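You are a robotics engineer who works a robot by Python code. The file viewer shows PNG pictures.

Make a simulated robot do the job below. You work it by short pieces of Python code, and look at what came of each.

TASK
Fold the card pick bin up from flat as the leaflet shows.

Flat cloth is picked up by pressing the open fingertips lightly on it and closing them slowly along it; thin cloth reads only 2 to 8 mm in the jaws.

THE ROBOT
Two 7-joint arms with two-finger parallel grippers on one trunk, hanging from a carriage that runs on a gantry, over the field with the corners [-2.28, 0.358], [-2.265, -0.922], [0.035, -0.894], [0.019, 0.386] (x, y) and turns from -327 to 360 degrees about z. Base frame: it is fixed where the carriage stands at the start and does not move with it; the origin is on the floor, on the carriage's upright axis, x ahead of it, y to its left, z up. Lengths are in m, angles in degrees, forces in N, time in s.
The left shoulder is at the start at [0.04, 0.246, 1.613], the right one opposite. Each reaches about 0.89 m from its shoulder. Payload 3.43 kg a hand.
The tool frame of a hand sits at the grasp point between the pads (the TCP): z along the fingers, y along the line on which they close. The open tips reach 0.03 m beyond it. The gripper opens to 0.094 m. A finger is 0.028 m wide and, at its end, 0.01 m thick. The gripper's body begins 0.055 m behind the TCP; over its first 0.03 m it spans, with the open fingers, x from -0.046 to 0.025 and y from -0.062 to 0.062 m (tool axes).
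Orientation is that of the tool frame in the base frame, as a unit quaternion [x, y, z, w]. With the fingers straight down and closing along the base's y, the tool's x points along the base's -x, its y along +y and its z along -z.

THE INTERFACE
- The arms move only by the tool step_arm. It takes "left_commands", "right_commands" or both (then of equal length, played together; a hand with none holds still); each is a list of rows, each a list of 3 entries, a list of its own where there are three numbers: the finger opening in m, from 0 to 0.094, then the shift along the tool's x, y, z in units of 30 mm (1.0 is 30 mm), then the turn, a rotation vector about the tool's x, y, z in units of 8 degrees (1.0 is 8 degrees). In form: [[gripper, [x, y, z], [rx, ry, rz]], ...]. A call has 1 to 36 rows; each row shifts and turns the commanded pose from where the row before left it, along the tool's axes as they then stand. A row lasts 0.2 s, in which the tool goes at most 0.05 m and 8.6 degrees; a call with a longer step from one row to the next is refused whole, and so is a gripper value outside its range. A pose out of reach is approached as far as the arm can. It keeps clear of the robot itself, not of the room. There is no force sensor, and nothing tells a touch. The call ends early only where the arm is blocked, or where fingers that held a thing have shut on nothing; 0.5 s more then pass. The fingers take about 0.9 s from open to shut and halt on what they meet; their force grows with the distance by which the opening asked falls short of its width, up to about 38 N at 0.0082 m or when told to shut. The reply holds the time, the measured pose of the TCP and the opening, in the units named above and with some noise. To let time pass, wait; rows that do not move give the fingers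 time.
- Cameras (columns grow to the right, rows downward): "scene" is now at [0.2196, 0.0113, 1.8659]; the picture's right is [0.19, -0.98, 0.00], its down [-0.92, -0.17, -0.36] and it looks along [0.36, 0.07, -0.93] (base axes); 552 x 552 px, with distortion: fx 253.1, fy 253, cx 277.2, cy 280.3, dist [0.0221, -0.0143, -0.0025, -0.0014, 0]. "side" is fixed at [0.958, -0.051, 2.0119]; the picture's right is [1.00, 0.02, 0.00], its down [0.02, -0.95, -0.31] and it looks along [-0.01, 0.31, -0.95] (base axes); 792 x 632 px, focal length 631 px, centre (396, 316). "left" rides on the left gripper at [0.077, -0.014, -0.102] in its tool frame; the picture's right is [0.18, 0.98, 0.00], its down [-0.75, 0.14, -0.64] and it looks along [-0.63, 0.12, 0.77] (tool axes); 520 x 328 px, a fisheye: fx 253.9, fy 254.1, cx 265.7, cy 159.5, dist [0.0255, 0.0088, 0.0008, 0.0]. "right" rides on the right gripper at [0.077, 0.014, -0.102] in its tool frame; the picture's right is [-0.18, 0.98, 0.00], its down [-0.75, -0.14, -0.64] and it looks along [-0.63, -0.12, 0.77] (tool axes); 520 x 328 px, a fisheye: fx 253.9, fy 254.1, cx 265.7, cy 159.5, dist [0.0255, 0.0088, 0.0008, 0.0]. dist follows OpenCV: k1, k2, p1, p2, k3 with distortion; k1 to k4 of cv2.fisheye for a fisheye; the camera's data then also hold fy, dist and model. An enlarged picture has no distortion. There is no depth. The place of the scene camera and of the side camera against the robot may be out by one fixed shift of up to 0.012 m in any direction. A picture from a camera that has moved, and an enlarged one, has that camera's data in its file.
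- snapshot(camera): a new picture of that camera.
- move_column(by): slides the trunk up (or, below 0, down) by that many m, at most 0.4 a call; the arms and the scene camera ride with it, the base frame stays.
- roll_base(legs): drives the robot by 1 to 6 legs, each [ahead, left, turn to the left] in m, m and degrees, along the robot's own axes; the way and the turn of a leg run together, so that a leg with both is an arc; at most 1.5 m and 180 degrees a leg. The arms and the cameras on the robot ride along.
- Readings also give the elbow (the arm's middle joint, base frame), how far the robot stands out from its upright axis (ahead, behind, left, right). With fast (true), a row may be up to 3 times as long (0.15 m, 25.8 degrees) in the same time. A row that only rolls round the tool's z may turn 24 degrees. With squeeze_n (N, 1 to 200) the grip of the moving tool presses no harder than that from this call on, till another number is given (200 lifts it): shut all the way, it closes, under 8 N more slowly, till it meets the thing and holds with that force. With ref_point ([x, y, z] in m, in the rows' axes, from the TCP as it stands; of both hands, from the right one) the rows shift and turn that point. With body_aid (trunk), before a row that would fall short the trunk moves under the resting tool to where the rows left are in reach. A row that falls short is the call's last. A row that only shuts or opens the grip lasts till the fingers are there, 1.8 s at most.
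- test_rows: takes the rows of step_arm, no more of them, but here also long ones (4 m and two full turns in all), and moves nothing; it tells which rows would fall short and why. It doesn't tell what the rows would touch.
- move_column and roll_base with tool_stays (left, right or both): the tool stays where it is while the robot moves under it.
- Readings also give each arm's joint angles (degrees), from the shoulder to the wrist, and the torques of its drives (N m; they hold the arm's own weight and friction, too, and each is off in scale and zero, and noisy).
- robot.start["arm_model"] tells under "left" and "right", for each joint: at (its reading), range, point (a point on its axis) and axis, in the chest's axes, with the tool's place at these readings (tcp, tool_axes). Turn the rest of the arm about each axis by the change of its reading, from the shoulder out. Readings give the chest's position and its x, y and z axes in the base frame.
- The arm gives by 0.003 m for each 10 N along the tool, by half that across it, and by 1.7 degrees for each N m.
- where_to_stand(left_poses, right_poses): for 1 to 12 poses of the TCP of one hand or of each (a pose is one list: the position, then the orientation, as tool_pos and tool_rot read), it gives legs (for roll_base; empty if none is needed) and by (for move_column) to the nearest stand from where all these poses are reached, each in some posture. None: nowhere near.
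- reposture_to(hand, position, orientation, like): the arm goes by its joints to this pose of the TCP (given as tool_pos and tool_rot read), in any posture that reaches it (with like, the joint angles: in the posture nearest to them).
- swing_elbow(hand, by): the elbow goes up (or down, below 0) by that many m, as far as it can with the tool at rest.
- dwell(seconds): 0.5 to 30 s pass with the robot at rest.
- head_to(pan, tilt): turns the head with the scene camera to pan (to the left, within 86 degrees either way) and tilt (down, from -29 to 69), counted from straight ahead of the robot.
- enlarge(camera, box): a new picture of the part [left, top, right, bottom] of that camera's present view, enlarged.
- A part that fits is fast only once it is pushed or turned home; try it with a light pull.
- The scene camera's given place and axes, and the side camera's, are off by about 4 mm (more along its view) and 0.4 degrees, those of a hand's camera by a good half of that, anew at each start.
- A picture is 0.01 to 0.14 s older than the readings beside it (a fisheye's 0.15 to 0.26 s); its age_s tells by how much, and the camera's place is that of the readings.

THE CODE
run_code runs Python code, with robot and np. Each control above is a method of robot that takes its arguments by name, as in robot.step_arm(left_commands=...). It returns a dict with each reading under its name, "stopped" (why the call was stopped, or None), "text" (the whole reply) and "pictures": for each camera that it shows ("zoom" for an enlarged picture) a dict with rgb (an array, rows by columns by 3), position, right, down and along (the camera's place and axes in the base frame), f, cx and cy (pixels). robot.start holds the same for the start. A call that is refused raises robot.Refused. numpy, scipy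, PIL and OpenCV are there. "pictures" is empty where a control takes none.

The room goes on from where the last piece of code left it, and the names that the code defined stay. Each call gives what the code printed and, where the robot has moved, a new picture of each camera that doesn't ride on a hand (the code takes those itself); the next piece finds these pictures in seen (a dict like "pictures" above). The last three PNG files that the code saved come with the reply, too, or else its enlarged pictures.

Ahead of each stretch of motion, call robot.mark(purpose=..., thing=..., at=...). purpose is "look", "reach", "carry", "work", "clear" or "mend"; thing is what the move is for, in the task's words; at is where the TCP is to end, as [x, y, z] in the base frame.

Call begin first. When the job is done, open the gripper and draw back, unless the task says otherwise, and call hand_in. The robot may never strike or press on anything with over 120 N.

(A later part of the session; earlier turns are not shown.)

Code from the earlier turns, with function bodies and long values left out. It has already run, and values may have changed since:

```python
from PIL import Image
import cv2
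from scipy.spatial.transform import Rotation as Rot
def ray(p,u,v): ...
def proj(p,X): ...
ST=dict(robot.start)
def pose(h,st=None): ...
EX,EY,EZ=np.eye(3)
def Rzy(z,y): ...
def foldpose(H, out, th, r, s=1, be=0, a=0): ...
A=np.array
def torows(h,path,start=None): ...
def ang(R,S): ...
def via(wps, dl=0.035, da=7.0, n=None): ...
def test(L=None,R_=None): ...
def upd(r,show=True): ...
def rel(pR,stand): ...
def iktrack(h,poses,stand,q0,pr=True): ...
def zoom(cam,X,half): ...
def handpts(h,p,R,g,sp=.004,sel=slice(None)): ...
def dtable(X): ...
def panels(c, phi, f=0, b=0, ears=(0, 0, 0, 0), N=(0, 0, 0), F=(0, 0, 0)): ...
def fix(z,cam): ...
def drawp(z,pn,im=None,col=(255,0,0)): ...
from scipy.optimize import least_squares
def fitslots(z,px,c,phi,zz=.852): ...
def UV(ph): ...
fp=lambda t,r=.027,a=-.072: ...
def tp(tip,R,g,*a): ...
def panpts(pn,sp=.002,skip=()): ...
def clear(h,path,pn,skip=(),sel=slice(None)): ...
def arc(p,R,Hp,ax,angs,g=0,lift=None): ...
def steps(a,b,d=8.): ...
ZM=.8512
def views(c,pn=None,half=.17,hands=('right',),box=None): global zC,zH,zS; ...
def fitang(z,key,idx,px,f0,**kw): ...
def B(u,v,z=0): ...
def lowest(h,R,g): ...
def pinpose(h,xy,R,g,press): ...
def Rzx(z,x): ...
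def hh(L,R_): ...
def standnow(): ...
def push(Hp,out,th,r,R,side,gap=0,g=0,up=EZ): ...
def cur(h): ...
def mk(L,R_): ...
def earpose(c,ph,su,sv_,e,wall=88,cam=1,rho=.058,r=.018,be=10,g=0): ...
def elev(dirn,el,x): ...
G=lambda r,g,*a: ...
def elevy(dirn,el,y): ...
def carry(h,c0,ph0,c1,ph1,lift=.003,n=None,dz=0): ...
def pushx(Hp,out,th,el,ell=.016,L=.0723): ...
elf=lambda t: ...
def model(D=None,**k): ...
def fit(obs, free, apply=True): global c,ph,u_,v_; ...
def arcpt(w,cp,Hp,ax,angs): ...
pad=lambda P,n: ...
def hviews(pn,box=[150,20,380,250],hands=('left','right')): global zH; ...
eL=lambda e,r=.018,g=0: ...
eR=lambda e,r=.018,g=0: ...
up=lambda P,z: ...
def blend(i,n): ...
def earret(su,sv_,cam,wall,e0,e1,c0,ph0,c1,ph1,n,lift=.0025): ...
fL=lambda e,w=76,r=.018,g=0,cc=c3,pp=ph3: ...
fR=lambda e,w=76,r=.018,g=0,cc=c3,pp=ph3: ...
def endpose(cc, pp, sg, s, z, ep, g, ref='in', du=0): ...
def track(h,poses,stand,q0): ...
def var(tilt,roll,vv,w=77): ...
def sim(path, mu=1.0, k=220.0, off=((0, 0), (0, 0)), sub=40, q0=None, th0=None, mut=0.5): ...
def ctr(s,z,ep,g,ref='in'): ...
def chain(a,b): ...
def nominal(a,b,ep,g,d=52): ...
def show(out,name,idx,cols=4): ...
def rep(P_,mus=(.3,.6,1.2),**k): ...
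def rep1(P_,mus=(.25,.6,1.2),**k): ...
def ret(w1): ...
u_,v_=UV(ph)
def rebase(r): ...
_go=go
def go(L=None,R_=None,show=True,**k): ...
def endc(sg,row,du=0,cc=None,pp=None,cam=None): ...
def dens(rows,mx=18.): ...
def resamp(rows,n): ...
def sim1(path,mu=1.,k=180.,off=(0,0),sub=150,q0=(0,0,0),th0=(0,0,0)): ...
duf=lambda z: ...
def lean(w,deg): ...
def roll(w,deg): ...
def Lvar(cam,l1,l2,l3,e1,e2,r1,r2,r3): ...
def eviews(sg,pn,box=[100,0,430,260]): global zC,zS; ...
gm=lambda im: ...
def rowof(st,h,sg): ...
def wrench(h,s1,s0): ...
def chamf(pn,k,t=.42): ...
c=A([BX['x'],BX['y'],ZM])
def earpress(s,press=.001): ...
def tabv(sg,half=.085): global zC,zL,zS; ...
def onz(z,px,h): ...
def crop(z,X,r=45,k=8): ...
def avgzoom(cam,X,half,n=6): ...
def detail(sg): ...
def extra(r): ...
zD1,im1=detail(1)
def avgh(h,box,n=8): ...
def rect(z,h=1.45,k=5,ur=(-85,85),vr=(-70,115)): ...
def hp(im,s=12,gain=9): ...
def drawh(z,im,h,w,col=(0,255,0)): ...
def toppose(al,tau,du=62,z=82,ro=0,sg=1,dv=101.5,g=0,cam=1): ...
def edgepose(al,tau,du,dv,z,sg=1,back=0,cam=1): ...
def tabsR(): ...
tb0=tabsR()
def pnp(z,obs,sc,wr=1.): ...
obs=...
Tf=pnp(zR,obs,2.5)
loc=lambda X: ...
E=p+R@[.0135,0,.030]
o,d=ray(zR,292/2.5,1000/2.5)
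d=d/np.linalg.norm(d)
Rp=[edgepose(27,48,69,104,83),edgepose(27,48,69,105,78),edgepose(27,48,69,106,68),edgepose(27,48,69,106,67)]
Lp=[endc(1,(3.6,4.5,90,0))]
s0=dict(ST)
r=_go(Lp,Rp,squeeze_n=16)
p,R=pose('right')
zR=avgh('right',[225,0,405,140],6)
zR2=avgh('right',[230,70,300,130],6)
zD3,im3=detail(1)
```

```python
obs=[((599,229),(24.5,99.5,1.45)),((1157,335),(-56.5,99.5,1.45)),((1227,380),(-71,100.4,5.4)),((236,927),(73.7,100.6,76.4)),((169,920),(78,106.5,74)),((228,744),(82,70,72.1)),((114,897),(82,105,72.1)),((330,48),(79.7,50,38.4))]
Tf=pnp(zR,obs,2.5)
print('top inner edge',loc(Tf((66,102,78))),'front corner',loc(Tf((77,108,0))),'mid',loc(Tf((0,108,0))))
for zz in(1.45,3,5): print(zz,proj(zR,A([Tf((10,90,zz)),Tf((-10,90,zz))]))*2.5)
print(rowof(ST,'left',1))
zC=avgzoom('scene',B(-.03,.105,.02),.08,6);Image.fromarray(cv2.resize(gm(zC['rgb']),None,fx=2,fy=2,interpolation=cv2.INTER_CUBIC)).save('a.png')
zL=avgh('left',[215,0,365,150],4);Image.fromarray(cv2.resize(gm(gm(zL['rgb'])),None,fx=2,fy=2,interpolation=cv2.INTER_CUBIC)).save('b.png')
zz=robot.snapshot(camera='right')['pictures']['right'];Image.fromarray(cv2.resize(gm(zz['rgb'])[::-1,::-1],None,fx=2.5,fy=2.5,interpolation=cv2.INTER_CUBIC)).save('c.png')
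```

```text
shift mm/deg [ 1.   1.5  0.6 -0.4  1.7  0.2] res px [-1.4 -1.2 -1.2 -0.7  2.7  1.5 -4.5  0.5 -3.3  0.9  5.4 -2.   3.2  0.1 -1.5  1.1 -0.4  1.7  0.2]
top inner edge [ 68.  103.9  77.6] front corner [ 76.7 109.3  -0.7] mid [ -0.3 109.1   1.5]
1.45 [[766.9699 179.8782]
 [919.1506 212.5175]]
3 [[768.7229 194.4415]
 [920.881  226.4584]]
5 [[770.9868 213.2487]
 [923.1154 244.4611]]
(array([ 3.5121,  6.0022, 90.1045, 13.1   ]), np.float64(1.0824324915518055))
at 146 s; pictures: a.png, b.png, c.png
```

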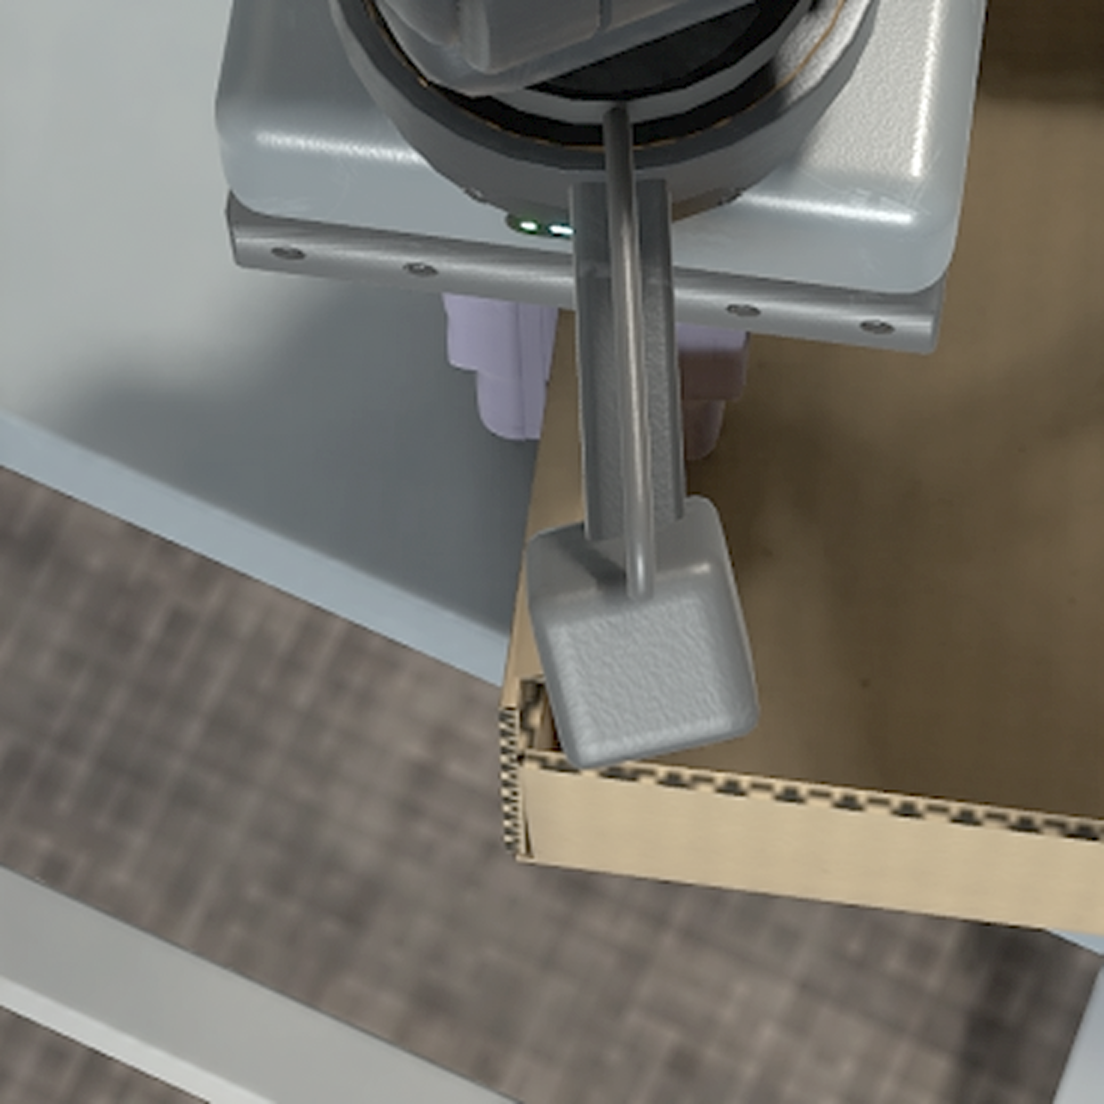

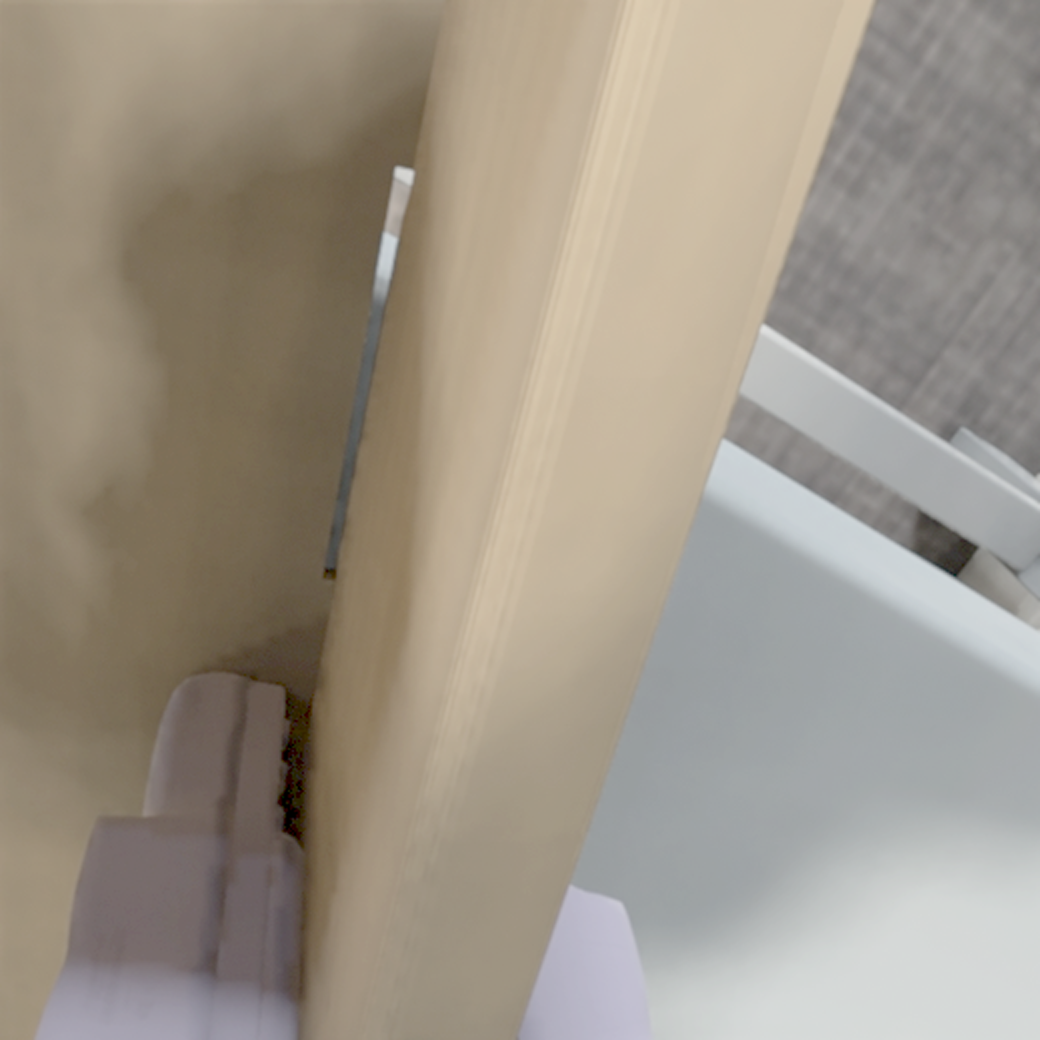

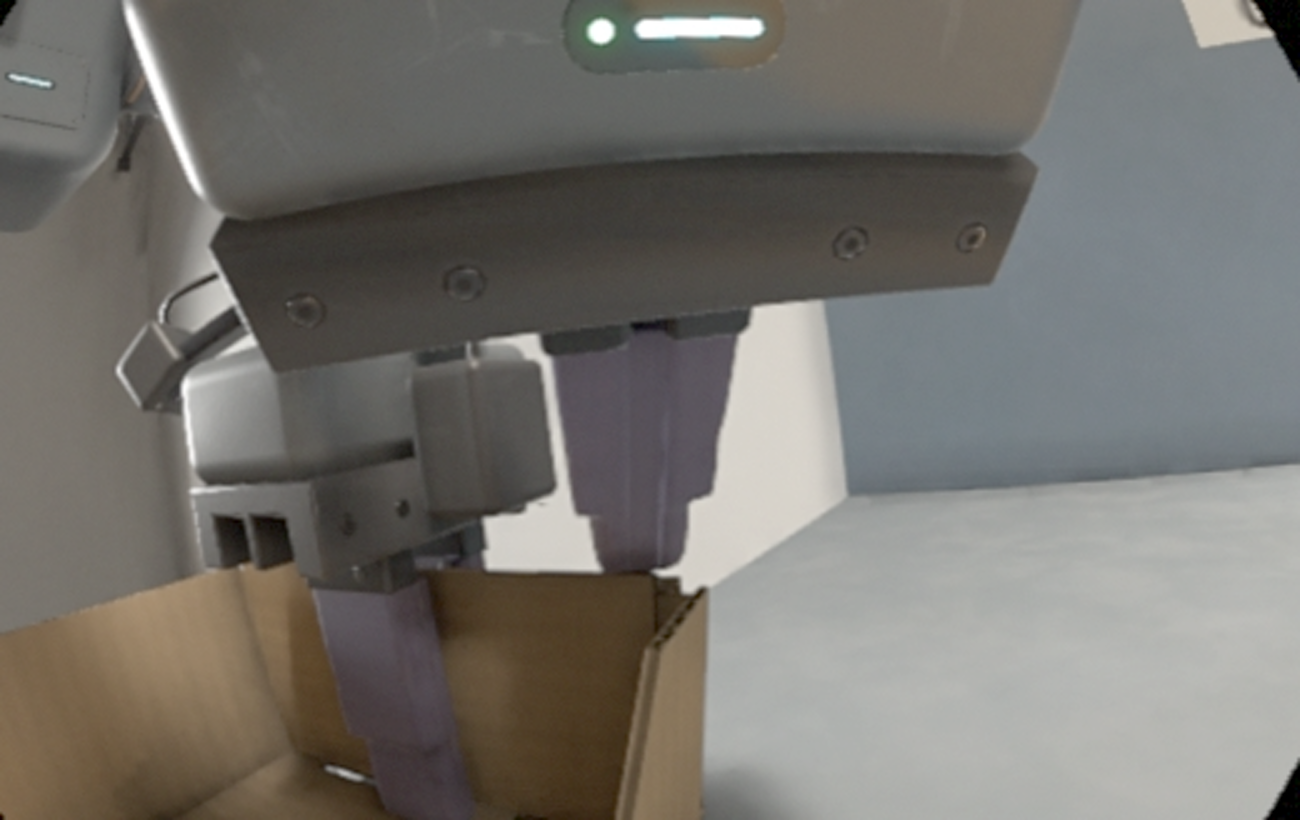

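```python
w=cur('right');dd=A([-.004,-.005,-.013])
Rp=[(w[0]+dd*s,w[1],0) for s in(.5,1,1)]
Lp=[endc(1,(3.6,1.5,90,0))]
s1=dict(ST)
robot.mark(purpose='work',thing='top of the far inner wall: press its tabs into the slots',at=[float(x) for x in Rp[-1][0]])
test(Lp,Rp)
r=_go(Lp,Rp,squeeze_n=14);extra(r)
wrench('right',ST,s0);wrench('left',ST,s0)
p,R=pose('right');print('edge',loc(p+R@[.0135,0,.030]))
def rv():
    global zR,zR2
    zR=avgh('right',[225,0,405,140],6);Image.fromarray(cv2.resize(gm(gm(zR['rgb'])),None,fx=2.5,fy=2.5,interpolation=cv2.INTER_CUBIC)).save('a.png')
    zR2=avgh('right',[230,70,300,130],6);Image.fromarray(cv2.resize(gm(gm(zR2['rgb'])),None,fx=2,fy=2,interpolation=cv2.INTER_CUBIC)).save('b.png')
rv()
```

```text
rows [3, 3] every row is in reach
t 147.2 base [0.0156, 0.0994, 14.7] chest [0.0212, 0.101, 1.3694]
left [0.4655, 0.282, 0.8853] g 0.013 q [66.5, 14.7, -93.8, 74.1, -74.0, -19.1, 150.3] tq [16.76, -1.78, 13.26, -0.34, 0.37, -0.72, -0.13] el [0.2793, 0.4809, 1.234]
right [0.5409, 0.2989, 0.9549] g 0.0001 q [73.7, -6.9, -117.9, 24.5, -46.9, 63.7, 20.5] tq [2.03, 5.6, -7.56, -2.31, -2.45, -5.93, 0.04] el [0.4126, 0.0196, 1.2621]
 err left [ 1.3 -0.   2.6] mm [0.1 0.  0. ]
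 err right [ 6.3  8.7 19.2] mm [1.8 0.5 0.2]
['time: 147.2']
push u,v,z 1.8 -2.9 -43.3 [3.5097]
push u,v,z -5.9 -9.7 -41.7 [2.1675]
push u,v,z 5.0 0.9 4.7 [0.935]
push u,v,z 5.5 0.1 4.0 [0.9919]
edge [ 72.1 110.1  74. ]
at 147 s; pictures: scene, side, a.png, b.png
```

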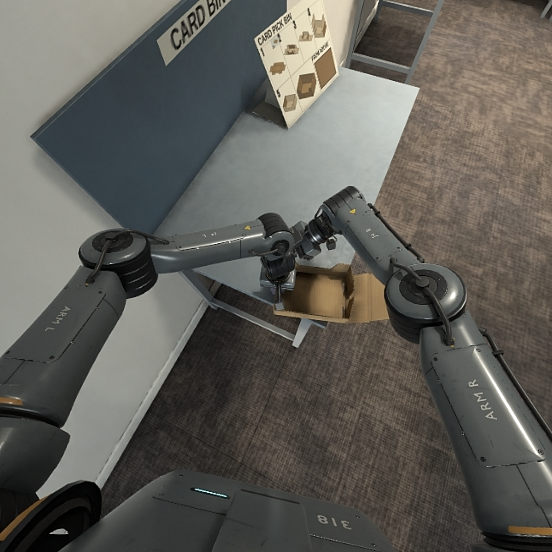

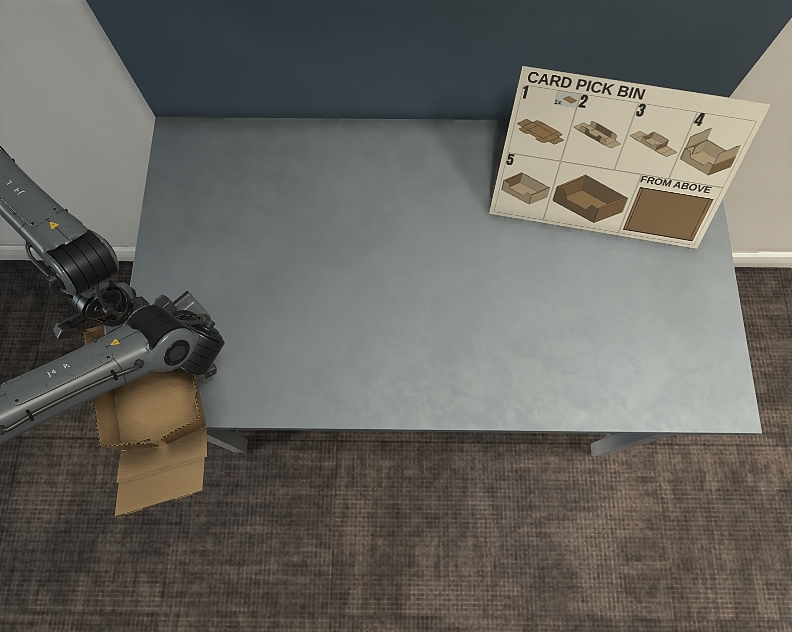

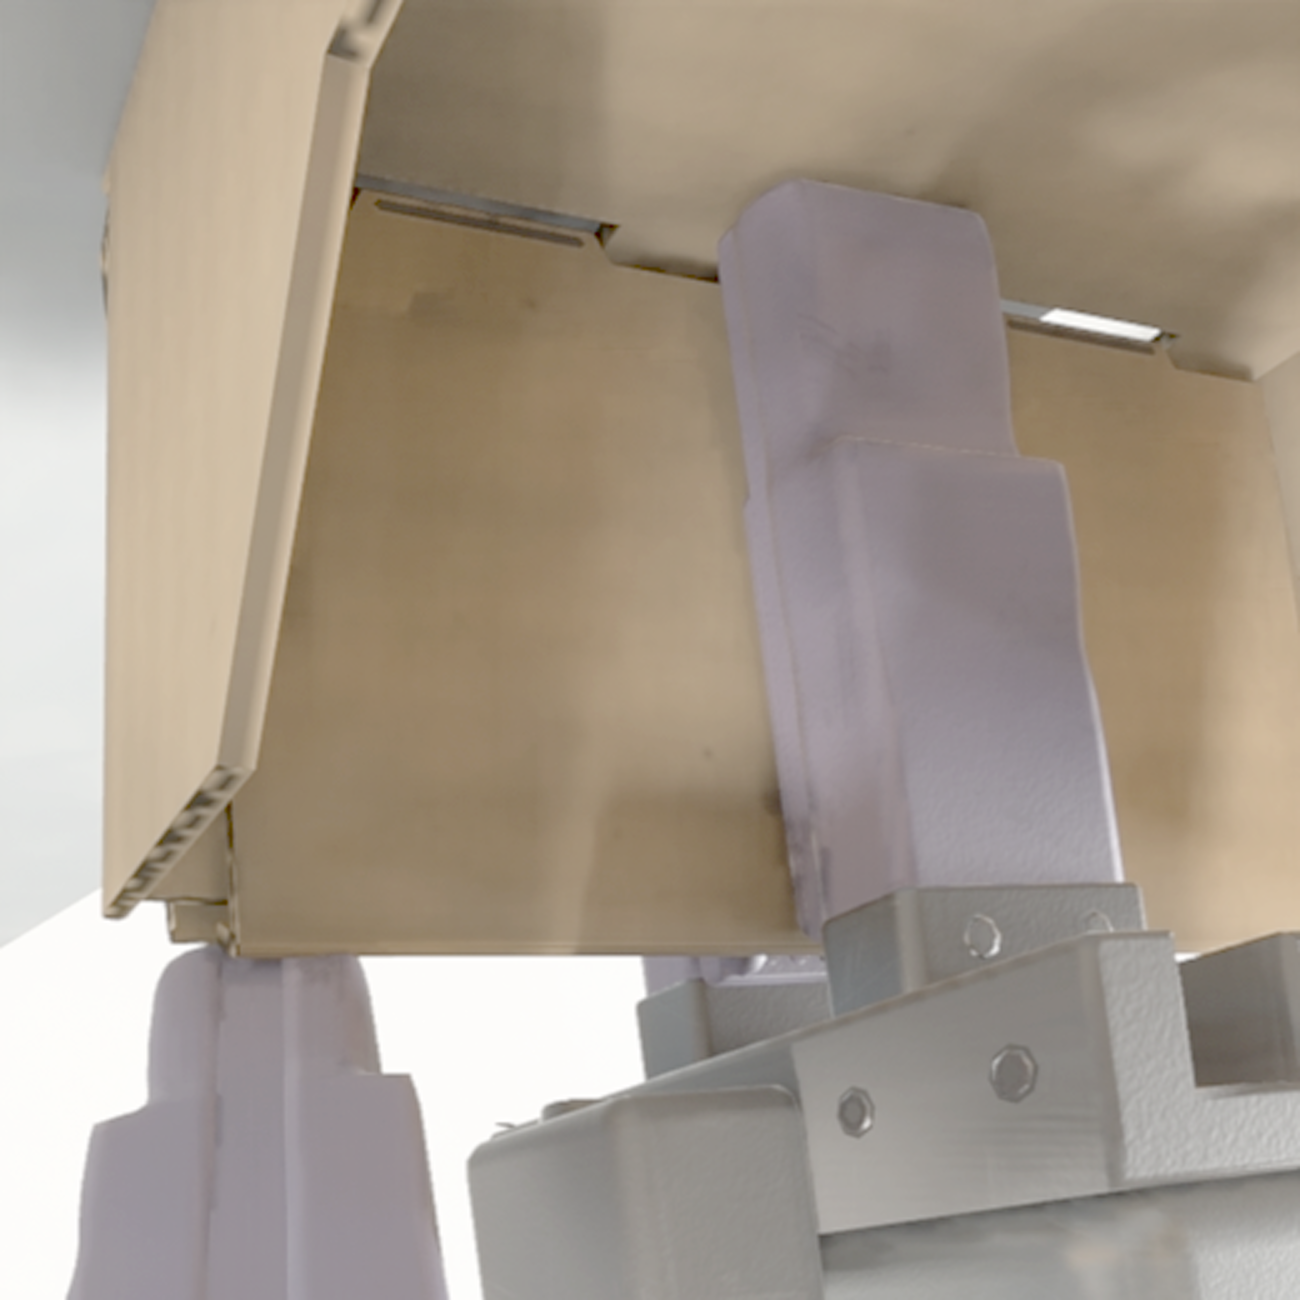

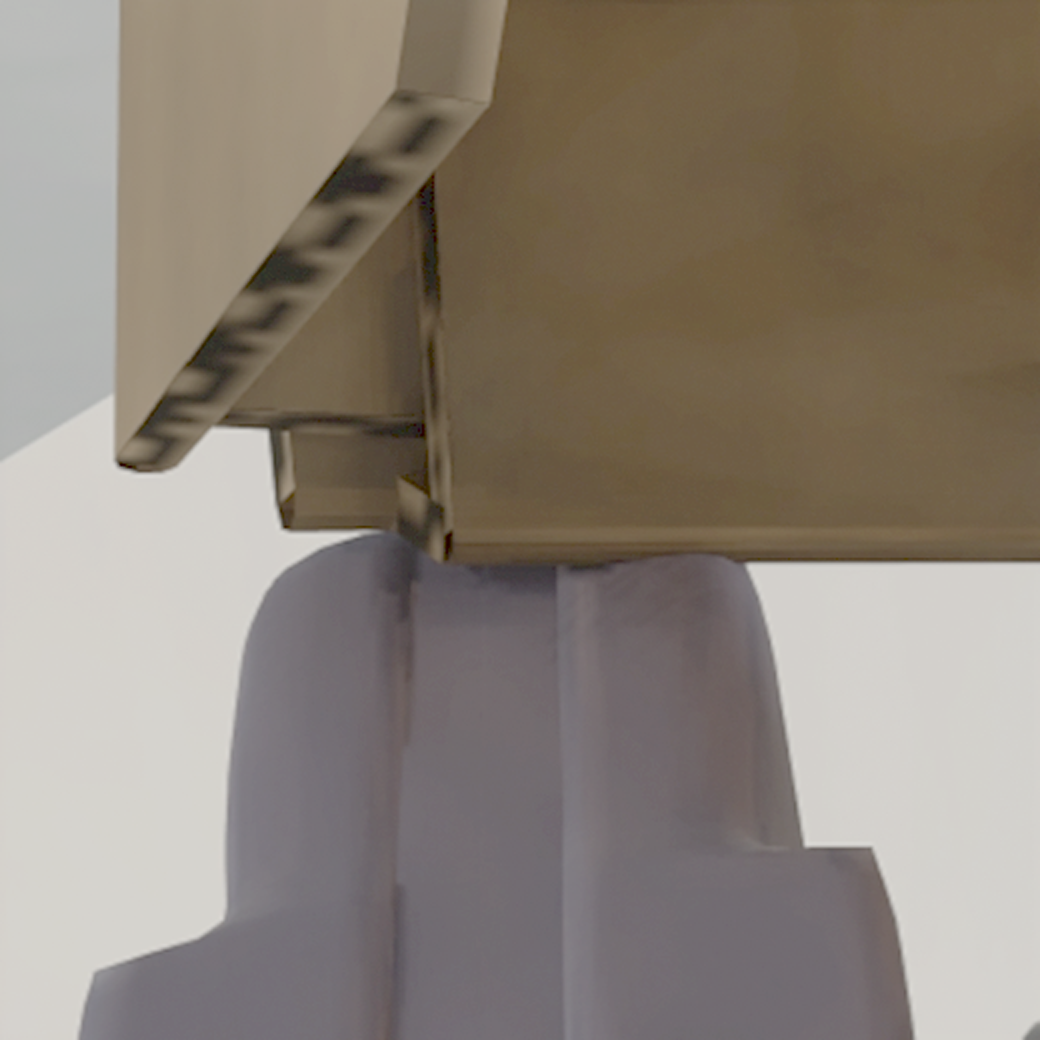

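```python
Rp=[edgepose(27,48,69,106,72),edgepose(27,48,68.5,104,83),edgepose(27,48,67,101.5,82),edgepose(27,48,66,101,75)]
robot.mark(purpose='mend',thing='top of the far inner wall: set the fingertips on its inner edge',at=[float(x) for x in Rp[-1][0]])
test(None,Rp)
r=_go(None,Rp);extra(r)
wrench('right',ST,s0);wrench('left',ST,s0)
p,R=pose('right');print('edge',loc(p+R@[.0135,0,.030]))
rv()
```

```text
rows [4] every row is in reach
t 148.4 base [0.0156, 0.0993, 14.7] chest [0.0209, 0.0999, 1.3678]
left [0.4665, 0.2822, 0.8861] g 0.013 q [66.7, 14.5, -93.7, 73.5, -74.3, -18.6, 149.9] tq [13.6, -2.62, 10.69, 2.09, -0.1, 0.13, 0.0] el [0.2789, 0.4825, 1.2333]
right [0.5363, 0.2906, 0.9599] g 0.0001 q [75.1, -4.8, -114.6, 28.7, -51.5, 59.2, 18.4] tq [22.4, -0.96, 3.42, -3.4, 0.5, -0.13, 0.12] el [0.4165, 0.0101, 1.2711]
 err left [2.3 0.2 3.4] mm [-0.   0.2  0. ]
 err right [-1.   1.1  3.2] mm [0.  0.2 0.2]
['time: 148.4']
push u,v,z 2.1 0.5 -5.9 [0.3472]
push u,v,z 1.1 -0.4 -5.7 [0.3141]
push u,v,z 0.2 -0.1 1.2 [0.0628]
push u,v,z 0.3 -0.2 1.2 [0.0565]
edge [ 65.1 102.6  78.6]
at 148 s; pictures: scene, side, a.png, b.png
```

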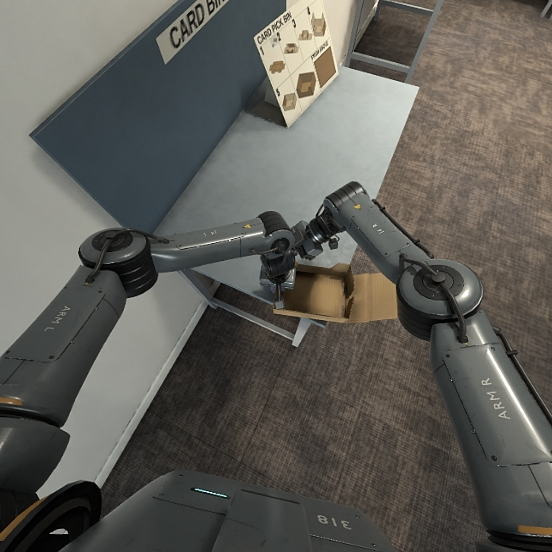

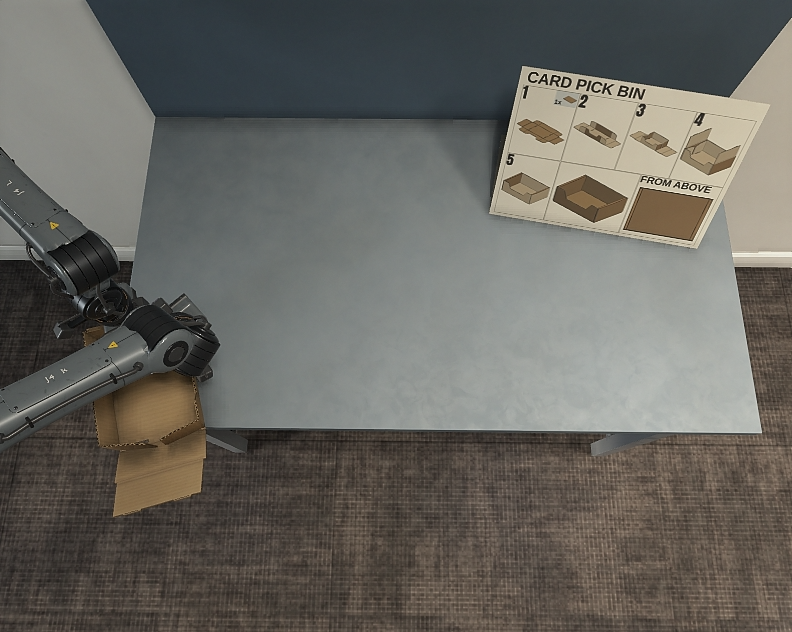

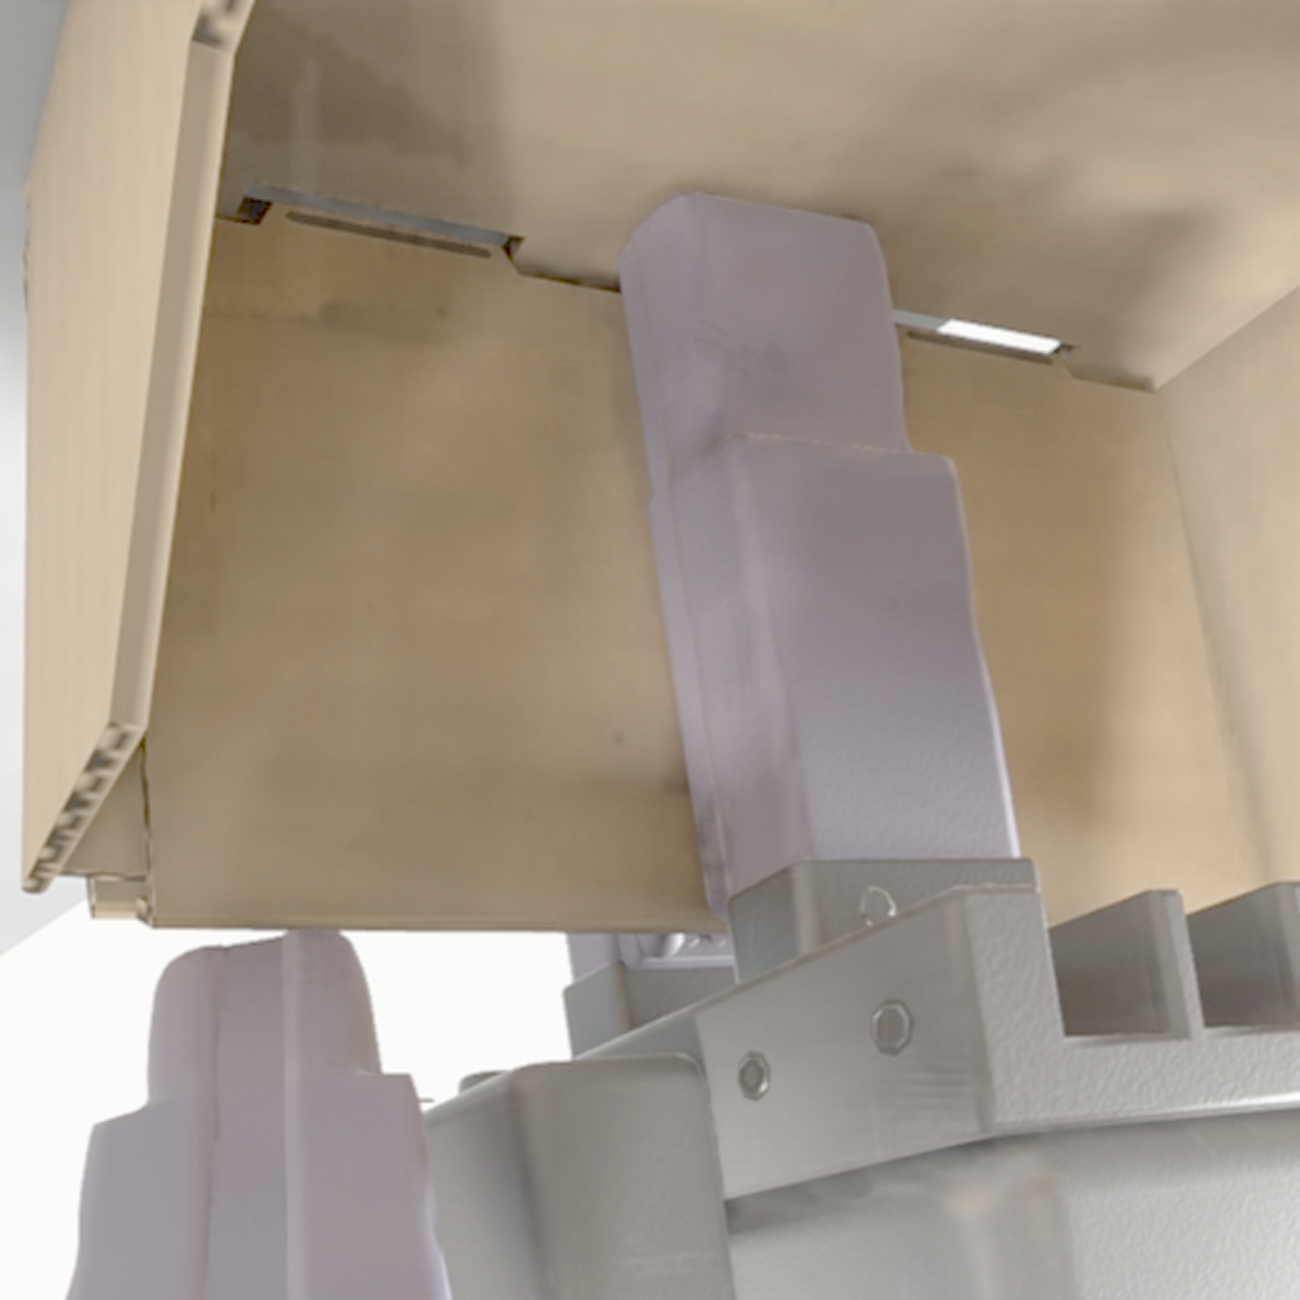

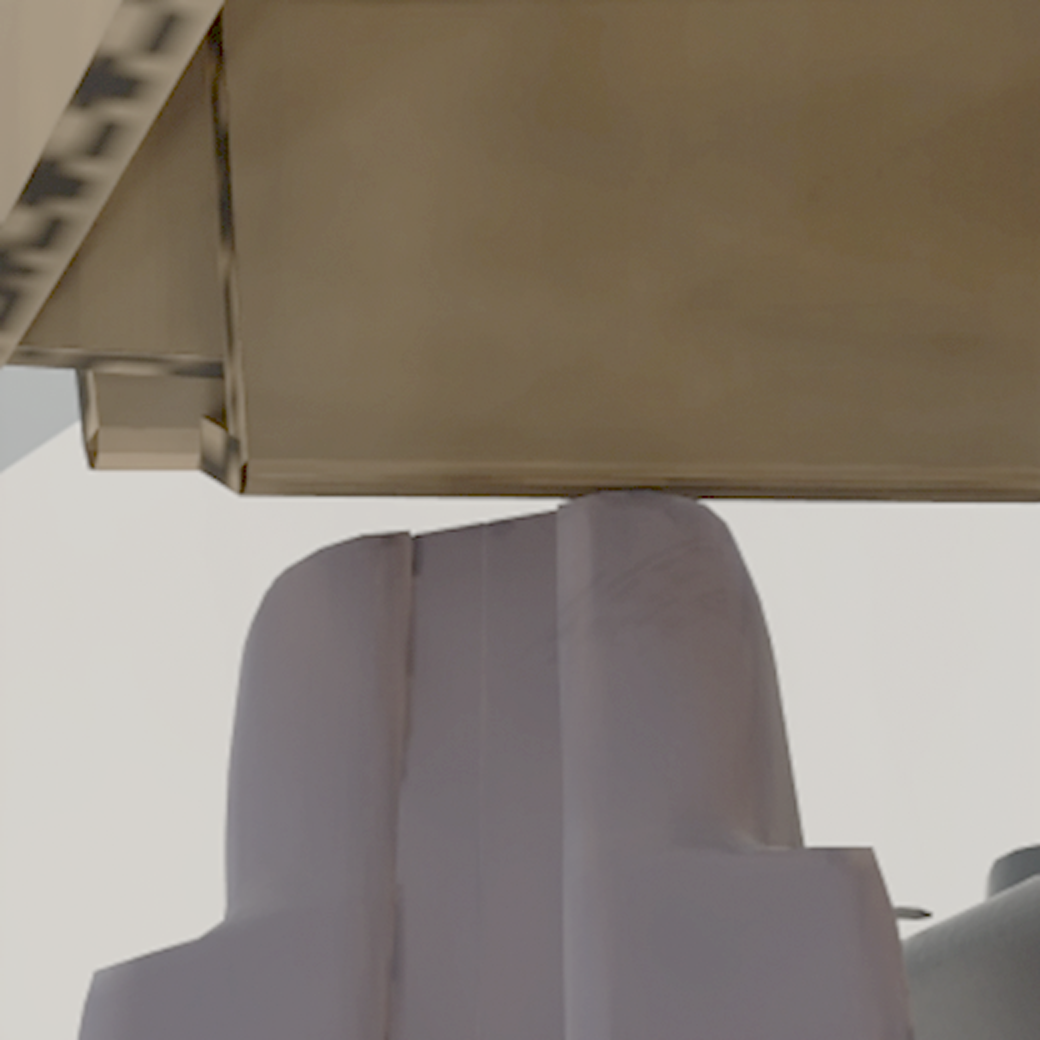

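```python
Rp=[edgepose(27,48,65,99.5,68),edgepose(27,48,63.5,97.5,60),edgepose(27,48,63.5,97.5,60)]
robot.mark(purpose='work',thing='top of the far inner wall: press its tabs into the slots',at=[float(x) for x in Rp[-1][0]])
t=robot.test_rows(**mk(None,Rp))['text'];assert 'every row' in t,t
r=_go(None,Rp);extra(r)
wrench('right',ST,s0);wrench('left',ST,s0)
p,R=pose('right');print('edge',loc(p+R@[.0135,0,.030]))
rv()
```

```text
t 149.3 base [0.0156, 0.0993, 14.7] chest [0.0225, 0.0991, 1.3687]
left [0.4667, 0.2823, 0.8861] g 0.0131 q [66.7, 14.4, -93.8, 73.5, -74.3, -18.7, 149.9] tq [14.76, -0.68, 10.66, 0.65, 0.15, -0.51, 0.13] el [0.2785, 0.4766, 1.2313]
right [0.5394, 0.2888, 0.9582] g 0.0001 q [74.4, -5.0, -115.9, 27.4, -49.6, 62.1, 18.7] tq [6.26, 4.84, -5.25, -3.8, -0.75, -6.35, -0.03] el [0.4187, 0.0135, 1.2632]
 err left [2.5 0.3 3.4] mm [0.1 0.2 0. ]
 err right [ 3.5  3.3 16.5] mm [1.4 1.1 0.5]
['time: 149.3']
push u,v,z 8.8 1.7 -41.3 [3.1603]
push u,v,z 1.5 -4.6 -39.7 [1.5822]
push u,v,z 3.5 1.0 -0.0 [0.0915]
push u,v,z 3.7 0.9 -0.4 [0.1973]
edge [ 67.2 100.7  77.3]
at 150 s; pictures: scene, side, a.png, b.png
```

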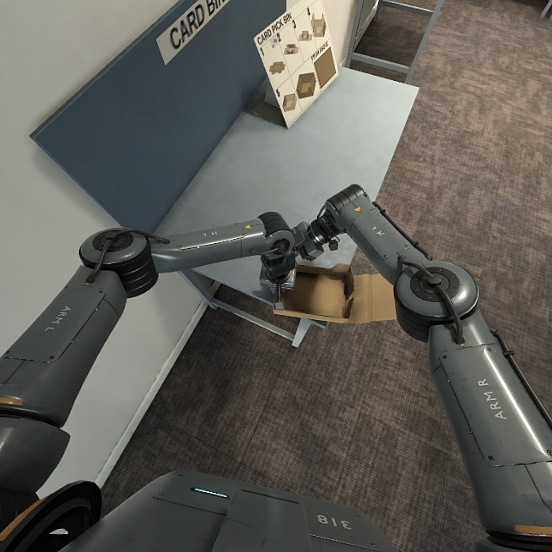

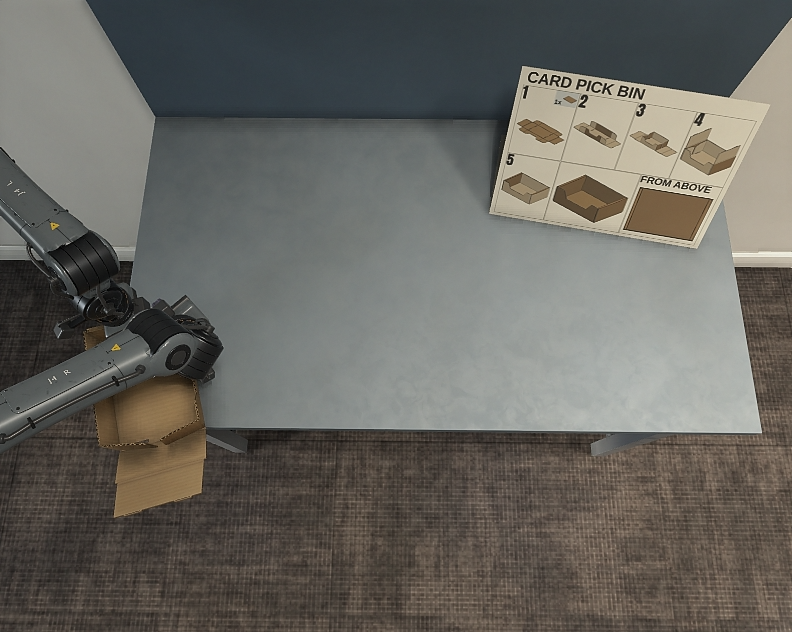

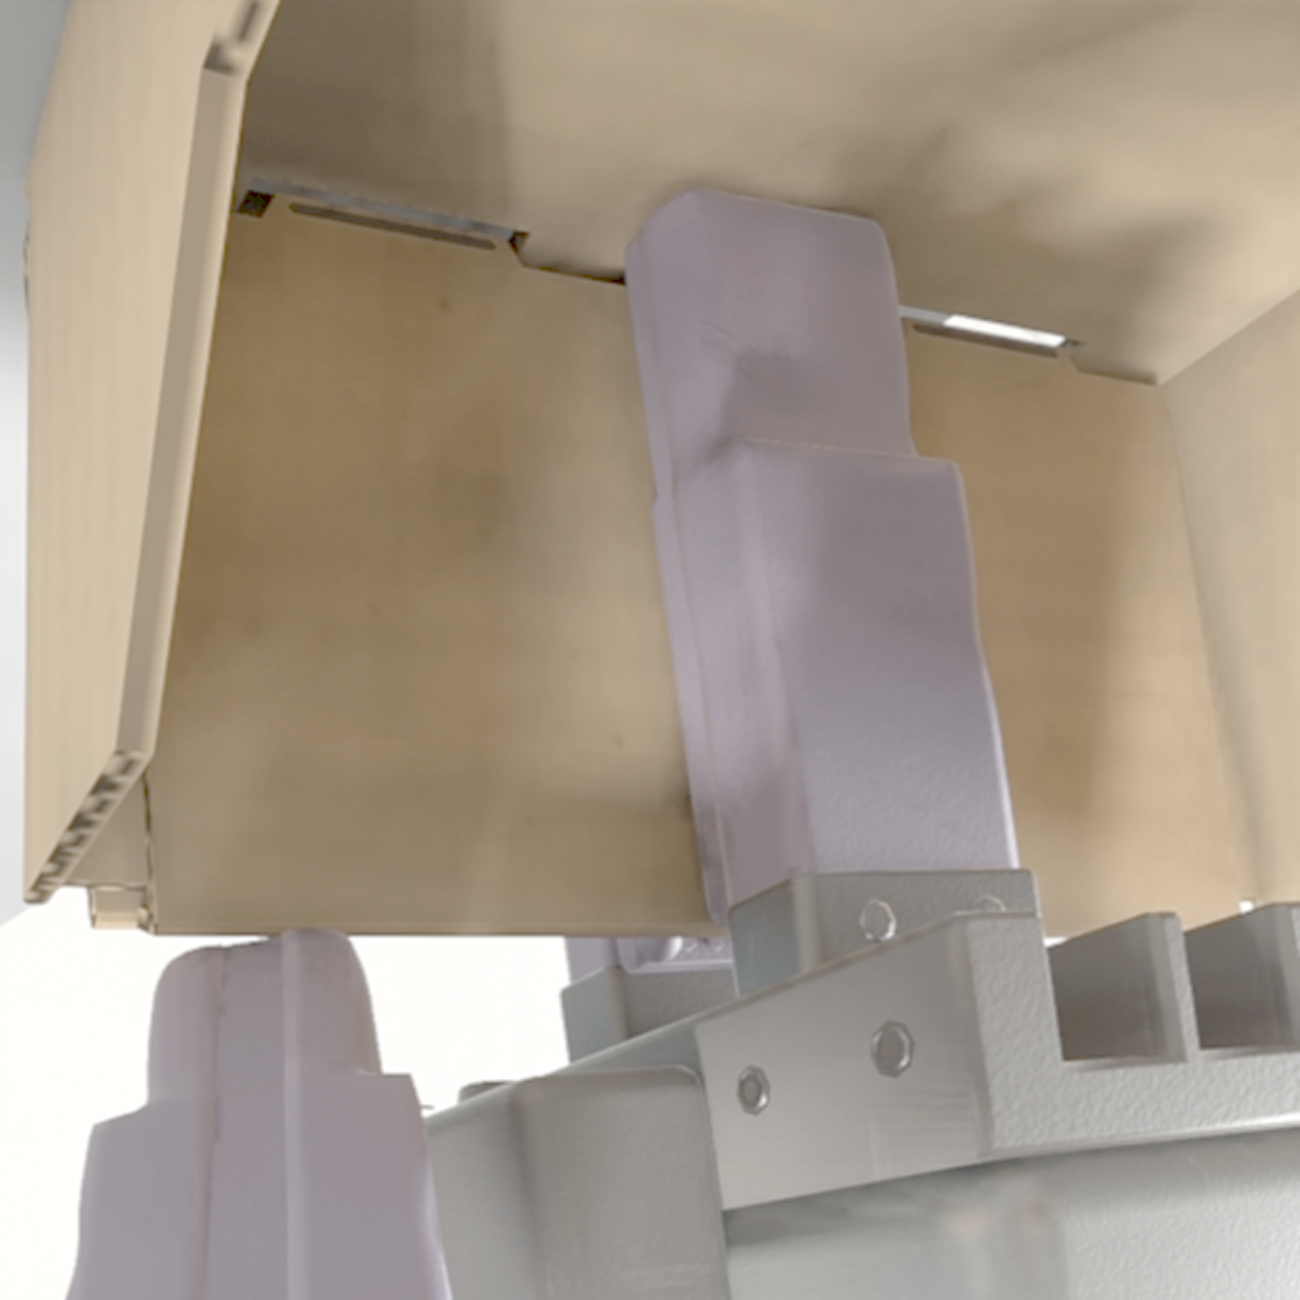

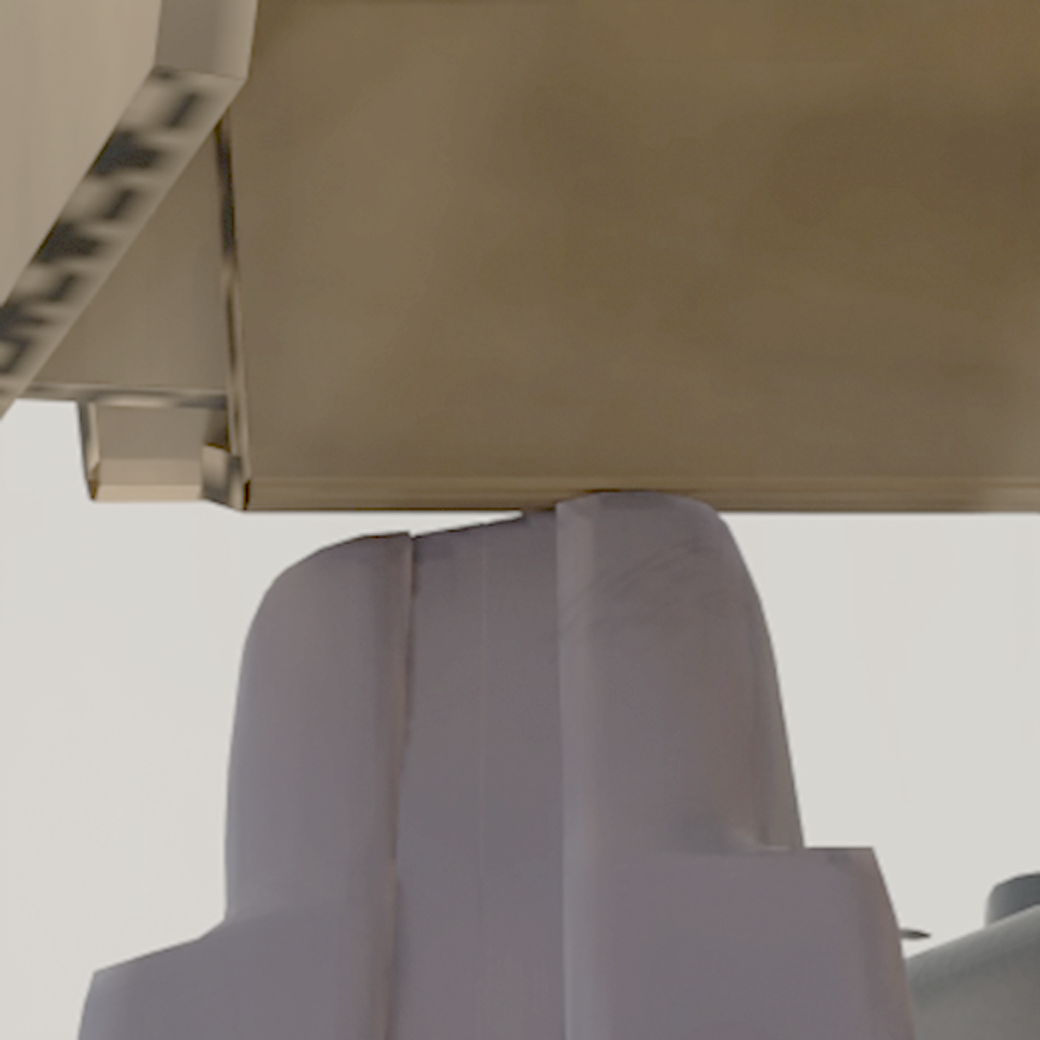

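```python
obs=[((245,178),(56.5,99.5,1.45)),((530,233),(24.5,99.5,1.45)),((1086,343),(-56.5,99.5,1.45)),((1155,385),(-71,100.4,5.)),((158,922),(73.7,100.6,75.9)),((95,920),(78,106.5,74)),((136,752),(82,70,72.1)),((39,895),(82,105,72.1)),((224,72),(79.7,50,38.4))]
Tf=pnp(zR,obs,2.5)
def hz(h,X,r=27,n=8):
    p=robot.snapshot(camera=h)['pictures'][h];q=proj(p,X)[0];q=np.clip(q,[r,r],[520-r,328-r]);return avgh(h,[int(q[0]-r),int(q[1]-r),int(q[0]+r),int(q[1]+r)],n)
zA=hz('right',Tf((38,100,2)));zB=hz('right',Tf((-45,100,2)));zL=avgh('left',[255,15,315,90],8)
for z,nm in((zA,'a.png'),(zB,'b.png'),(zL,'c.png')): Image.fromarray(cv2.resize(gm(gm(z['rgb'])),None,fx=2.5,fy=2.5,interpolation=cv2.INTER_CUBIC)).save(nm)
```

```text
shift mm/deg [ 0.3  0.3  1.6 -0.2  2.2 -0.2] res px [-0.3 -0.8 -1.8 -0.6 -1.1 -0.6  2.9  1.6 -3.9  0.3 -3.2  0.4  5.  -1.8  3.5  0.6 -1.6  1.  -0.2  2.2 -0.2]
at 150 s; pictures: a.png, b.png, c.png
```

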